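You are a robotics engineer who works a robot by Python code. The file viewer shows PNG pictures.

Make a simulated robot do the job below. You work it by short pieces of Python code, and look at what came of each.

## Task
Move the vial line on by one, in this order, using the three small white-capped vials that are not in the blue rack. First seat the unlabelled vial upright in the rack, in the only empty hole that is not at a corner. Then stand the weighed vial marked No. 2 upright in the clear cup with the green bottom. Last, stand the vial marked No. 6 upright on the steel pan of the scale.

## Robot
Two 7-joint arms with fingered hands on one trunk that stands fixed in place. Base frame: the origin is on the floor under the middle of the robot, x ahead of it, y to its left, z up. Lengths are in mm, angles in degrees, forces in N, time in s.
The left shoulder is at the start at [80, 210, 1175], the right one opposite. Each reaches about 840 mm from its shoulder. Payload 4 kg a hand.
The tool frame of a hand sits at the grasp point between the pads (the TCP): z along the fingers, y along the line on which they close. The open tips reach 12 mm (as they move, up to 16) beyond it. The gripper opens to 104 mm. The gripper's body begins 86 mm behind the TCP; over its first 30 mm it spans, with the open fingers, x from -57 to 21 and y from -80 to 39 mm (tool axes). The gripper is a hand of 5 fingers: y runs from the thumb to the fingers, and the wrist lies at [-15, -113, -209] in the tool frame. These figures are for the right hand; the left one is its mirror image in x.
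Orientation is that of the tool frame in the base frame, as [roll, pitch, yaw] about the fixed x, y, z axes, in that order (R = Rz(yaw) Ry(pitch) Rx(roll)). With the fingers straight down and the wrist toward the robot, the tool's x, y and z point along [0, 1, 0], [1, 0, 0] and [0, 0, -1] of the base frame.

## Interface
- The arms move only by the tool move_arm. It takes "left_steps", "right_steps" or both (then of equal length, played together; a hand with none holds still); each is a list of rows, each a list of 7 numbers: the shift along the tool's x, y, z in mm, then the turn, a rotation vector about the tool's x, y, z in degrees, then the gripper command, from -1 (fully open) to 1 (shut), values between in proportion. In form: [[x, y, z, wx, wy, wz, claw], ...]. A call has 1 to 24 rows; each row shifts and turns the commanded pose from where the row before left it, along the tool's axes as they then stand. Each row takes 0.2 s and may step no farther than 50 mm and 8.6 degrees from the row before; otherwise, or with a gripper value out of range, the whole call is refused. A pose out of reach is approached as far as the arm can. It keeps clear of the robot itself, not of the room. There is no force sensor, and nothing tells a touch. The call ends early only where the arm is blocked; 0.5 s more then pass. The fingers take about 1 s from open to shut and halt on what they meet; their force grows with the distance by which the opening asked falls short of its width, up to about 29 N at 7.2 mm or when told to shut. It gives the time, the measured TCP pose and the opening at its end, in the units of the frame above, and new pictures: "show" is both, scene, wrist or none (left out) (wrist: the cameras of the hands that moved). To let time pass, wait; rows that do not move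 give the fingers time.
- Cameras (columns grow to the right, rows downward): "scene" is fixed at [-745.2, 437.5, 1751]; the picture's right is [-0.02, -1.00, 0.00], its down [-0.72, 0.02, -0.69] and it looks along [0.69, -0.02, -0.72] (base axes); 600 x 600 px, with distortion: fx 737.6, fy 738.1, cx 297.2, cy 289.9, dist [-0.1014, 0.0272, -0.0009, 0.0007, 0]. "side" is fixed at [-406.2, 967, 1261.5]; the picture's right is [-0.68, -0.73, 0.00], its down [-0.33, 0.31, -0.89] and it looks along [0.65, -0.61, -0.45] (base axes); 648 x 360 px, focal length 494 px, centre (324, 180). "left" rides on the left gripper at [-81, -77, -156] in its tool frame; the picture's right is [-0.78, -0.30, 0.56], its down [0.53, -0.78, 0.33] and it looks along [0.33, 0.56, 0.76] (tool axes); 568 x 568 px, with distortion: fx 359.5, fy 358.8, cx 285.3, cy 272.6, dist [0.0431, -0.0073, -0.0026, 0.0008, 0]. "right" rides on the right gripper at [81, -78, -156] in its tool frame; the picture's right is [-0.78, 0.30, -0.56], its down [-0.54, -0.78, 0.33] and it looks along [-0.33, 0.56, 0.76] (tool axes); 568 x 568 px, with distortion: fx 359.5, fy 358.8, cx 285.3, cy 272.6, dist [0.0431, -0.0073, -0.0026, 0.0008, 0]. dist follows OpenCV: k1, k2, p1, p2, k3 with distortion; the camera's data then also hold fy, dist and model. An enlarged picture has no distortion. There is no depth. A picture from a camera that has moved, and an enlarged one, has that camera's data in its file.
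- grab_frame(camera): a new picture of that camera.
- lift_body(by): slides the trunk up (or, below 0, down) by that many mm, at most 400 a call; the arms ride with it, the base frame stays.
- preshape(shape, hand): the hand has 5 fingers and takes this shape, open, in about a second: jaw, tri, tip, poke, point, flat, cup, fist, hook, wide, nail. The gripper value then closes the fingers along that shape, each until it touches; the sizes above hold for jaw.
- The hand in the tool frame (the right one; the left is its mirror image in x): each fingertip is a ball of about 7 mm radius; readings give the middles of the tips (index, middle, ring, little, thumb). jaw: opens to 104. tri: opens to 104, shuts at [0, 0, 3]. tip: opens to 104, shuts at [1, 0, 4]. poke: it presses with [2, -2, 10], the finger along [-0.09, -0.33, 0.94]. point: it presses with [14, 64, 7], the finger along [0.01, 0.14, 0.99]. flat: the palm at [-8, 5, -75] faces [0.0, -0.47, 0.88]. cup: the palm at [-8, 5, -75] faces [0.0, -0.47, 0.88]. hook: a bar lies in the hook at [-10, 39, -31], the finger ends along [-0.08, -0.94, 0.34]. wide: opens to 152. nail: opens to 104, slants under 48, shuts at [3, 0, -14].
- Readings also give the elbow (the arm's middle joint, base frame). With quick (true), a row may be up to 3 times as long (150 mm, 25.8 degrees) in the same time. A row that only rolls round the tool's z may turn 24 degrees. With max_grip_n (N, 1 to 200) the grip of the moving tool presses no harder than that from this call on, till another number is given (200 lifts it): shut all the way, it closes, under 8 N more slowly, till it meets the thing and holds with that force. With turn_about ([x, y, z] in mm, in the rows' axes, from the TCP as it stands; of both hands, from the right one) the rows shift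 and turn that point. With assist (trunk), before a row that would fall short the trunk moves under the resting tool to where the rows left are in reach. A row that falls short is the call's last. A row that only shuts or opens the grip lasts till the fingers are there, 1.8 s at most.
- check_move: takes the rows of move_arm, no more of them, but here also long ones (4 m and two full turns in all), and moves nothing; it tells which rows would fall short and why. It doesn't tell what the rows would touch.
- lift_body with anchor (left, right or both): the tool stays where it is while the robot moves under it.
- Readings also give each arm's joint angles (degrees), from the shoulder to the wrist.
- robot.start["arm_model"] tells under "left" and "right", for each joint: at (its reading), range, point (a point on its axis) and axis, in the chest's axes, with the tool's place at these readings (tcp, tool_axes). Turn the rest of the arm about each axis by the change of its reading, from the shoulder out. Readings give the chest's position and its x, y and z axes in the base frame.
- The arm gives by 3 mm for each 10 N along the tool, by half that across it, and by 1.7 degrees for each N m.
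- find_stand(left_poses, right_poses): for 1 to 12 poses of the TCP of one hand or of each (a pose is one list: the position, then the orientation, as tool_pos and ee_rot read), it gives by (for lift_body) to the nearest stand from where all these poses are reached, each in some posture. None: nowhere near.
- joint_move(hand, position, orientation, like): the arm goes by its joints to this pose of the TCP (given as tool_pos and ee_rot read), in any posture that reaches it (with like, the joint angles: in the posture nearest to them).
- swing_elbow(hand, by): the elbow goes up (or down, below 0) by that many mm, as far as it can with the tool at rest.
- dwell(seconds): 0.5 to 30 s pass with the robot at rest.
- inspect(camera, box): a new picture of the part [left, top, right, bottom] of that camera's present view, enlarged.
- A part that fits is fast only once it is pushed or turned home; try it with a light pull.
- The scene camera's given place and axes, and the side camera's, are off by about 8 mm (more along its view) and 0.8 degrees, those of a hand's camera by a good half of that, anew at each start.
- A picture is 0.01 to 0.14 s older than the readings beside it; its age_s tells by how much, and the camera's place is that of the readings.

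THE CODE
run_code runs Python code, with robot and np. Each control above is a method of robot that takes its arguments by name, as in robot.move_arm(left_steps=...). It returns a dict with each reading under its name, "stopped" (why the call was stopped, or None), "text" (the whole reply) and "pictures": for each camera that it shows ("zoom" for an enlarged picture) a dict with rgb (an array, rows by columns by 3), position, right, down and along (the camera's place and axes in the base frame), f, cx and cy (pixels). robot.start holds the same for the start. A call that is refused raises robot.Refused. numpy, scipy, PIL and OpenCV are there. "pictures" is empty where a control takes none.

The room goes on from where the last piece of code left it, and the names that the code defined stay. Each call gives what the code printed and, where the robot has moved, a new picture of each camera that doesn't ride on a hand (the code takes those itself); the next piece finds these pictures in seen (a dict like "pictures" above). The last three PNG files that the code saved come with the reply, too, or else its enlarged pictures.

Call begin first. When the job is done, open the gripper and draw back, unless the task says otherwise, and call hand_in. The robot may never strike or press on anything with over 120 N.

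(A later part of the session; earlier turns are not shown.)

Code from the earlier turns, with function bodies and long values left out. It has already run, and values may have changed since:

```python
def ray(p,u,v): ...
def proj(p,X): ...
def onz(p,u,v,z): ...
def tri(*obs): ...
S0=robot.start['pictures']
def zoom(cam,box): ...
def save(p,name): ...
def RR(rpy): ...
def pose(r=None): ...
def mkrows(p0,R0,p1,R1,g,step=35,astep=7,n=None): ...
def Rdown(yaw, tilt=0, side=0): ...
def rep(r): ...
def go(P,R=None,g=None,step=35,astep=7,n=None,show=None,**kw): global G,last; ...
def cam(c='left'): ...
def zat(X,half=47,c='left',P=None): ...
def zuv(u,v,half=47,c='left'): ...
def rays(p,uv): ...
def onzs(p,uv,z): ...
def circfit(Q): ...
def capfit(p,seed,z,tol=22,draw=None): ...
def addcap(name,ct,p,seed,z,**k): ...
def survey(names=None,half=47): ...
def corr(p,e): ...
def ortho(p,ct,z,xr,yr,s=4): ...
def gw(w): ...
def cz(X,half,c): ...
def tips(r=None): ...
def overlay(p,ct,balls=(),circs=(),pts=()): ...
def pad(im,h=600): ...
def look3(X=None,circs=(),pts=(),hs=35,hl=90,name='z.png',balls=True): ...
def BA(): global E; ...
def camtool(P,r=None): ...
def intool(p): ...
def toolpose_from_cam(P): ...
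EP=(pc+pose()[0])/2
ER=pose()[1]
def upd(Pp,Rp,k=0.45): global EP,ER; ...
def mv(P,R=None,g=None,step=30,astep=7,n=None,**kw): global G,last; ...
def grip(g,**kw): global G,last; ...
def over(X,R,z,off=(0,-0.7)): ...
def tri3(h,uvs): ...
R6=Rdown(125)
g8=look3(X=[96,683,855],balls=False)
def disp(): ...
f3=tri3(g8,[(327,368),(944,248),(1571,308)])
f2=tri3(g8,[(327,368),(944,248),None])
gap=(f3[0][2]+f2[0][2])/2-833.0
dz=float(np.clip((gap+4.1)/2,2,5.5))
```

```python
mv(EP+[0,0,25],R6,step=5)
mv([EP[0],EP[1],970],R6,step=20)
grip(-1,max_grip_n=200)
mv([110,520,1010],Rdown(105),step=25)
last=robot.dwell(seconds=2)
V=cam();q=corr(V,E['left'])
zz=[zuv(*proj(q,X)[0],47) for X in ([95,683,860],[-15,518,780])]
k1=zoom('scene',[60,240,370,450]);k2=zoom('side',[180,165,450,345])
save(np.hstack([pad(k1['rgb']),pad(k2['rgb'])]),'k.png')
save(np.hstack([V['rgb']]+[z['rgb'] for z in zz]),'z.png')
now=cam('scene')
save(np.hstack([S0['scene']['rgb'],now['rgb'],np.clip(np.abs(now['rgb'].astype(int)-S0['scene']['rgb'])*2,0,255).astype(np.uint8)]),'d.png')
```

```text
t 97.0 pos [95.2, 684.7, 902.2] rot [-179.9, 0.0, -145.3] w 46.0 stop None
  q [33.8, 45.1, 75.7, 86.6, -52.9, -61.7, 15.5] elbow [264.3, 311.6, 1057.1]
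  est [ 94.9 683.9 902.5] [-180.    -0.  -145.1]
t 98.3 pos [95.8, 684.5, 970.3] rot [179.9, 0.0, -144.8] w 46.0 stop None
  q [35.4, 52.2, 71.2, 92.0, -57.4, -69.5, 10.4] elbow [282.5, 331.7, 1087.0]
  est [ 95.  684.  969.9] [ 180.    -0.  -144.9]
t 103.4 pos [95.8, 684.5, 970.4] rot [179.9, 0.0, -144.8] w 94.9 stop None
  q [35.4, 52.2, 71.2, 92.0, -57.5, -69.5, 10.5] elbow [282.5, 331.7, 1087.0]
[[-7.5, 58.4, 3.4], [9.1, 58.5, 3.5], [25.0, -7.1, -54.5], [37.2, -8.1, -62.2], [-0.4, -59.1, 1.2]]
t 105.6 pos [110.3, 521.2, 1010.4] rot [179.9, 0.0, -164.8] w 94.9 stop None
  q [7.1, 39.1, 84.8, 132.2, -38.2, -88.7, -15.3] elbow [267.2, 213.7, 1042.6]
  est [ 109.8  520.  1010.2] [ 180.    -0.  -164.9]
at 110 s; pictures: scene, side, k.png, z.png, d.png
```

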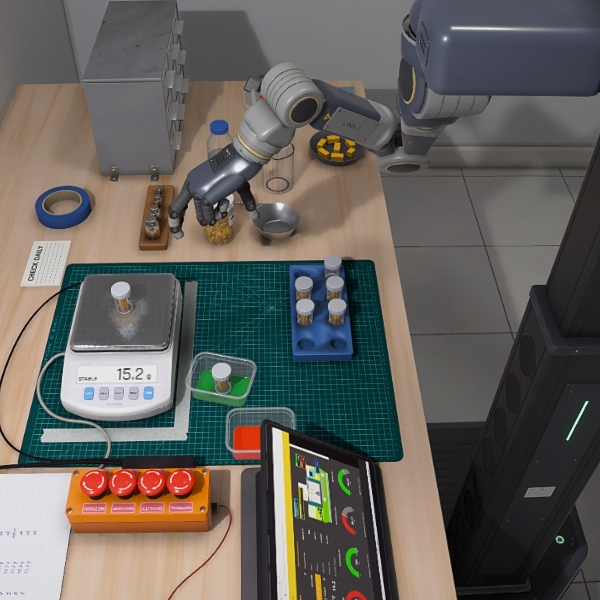

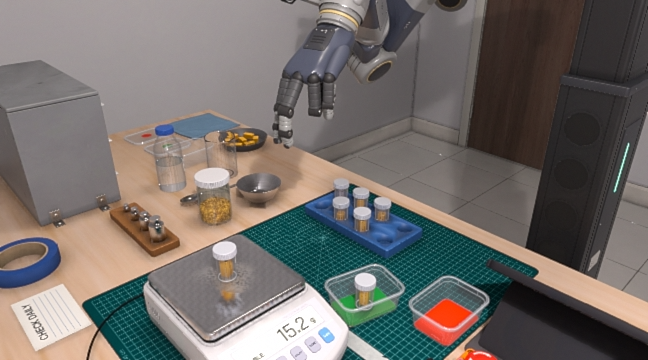

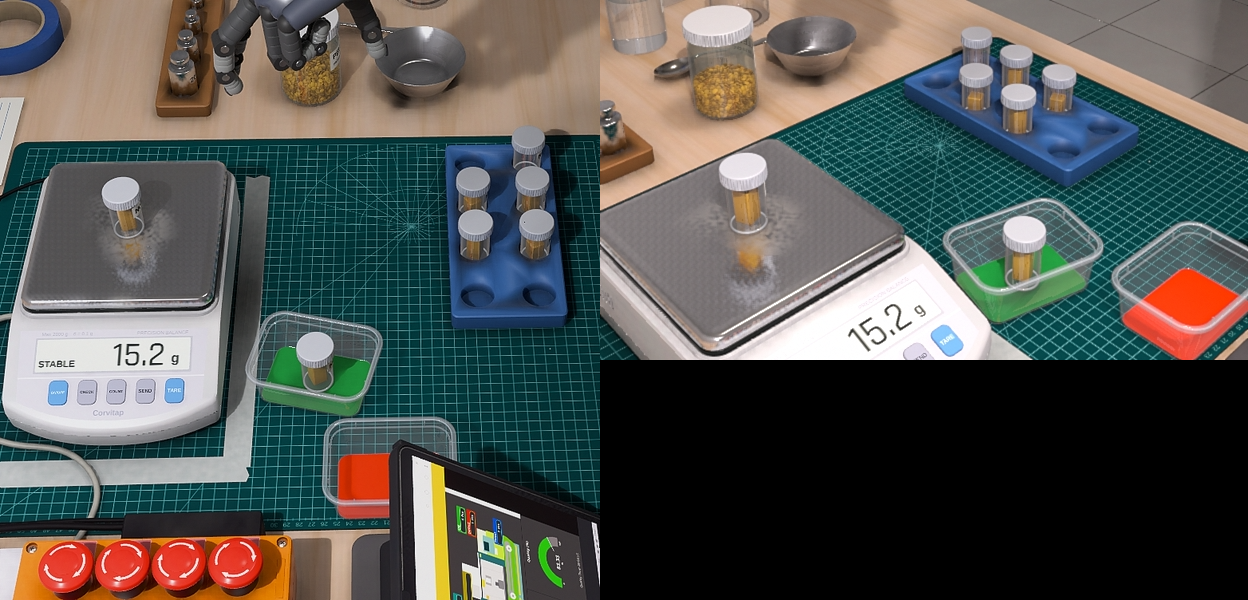

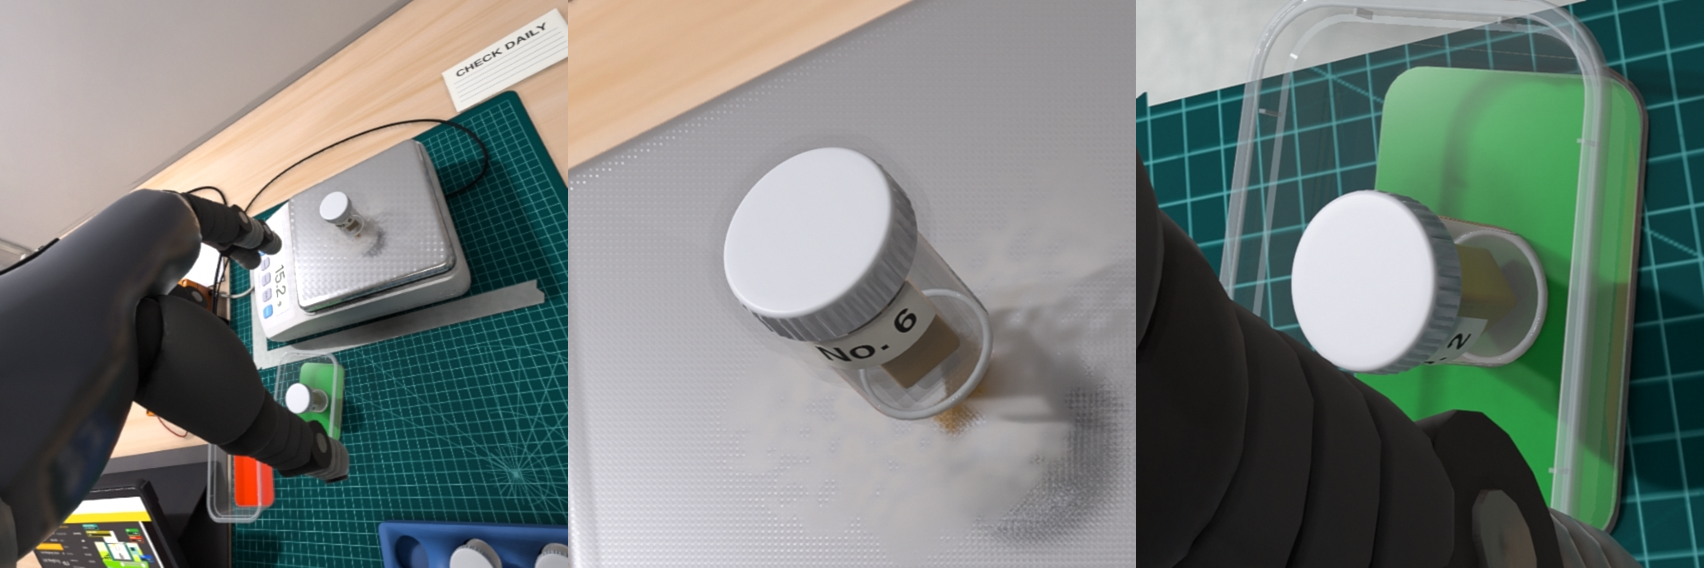

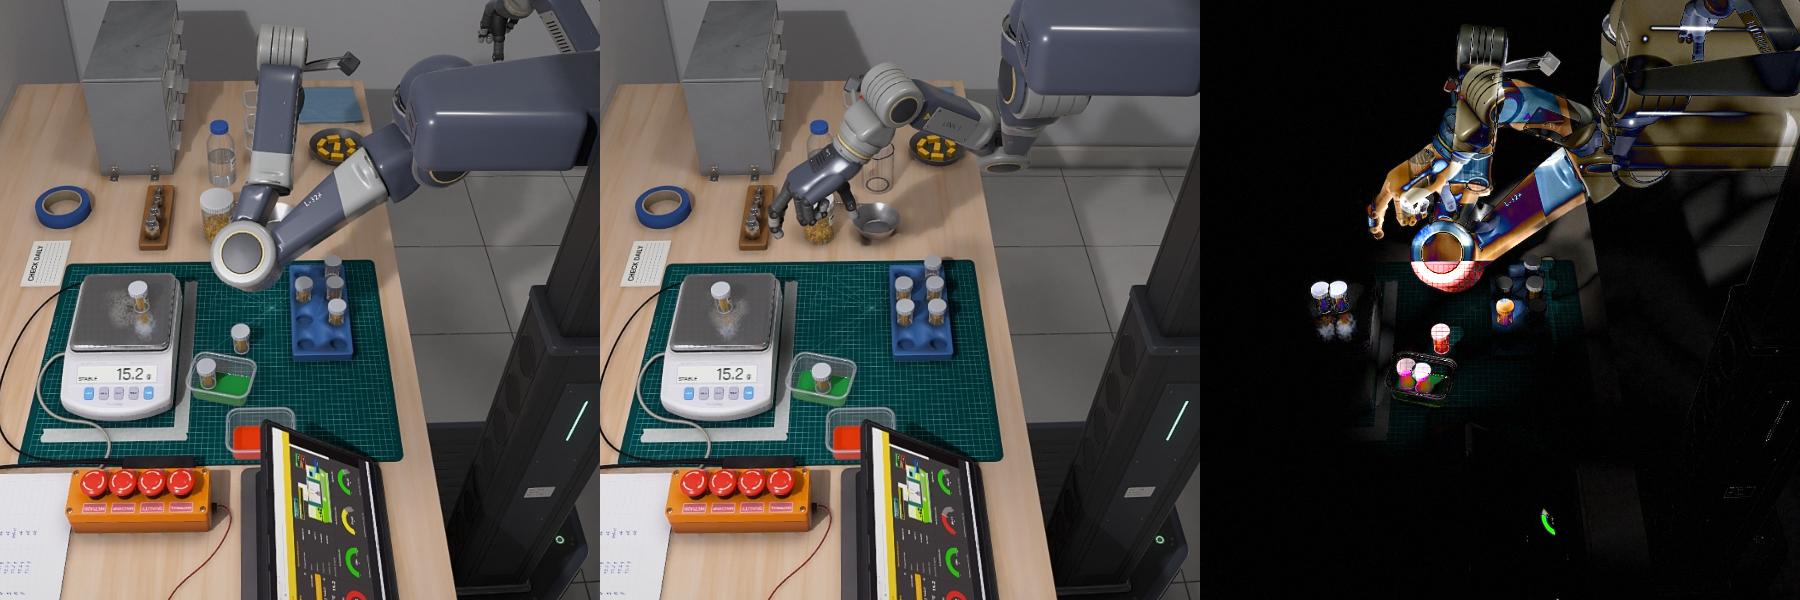

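Request:
hand_in()

```text
Handed in.
```

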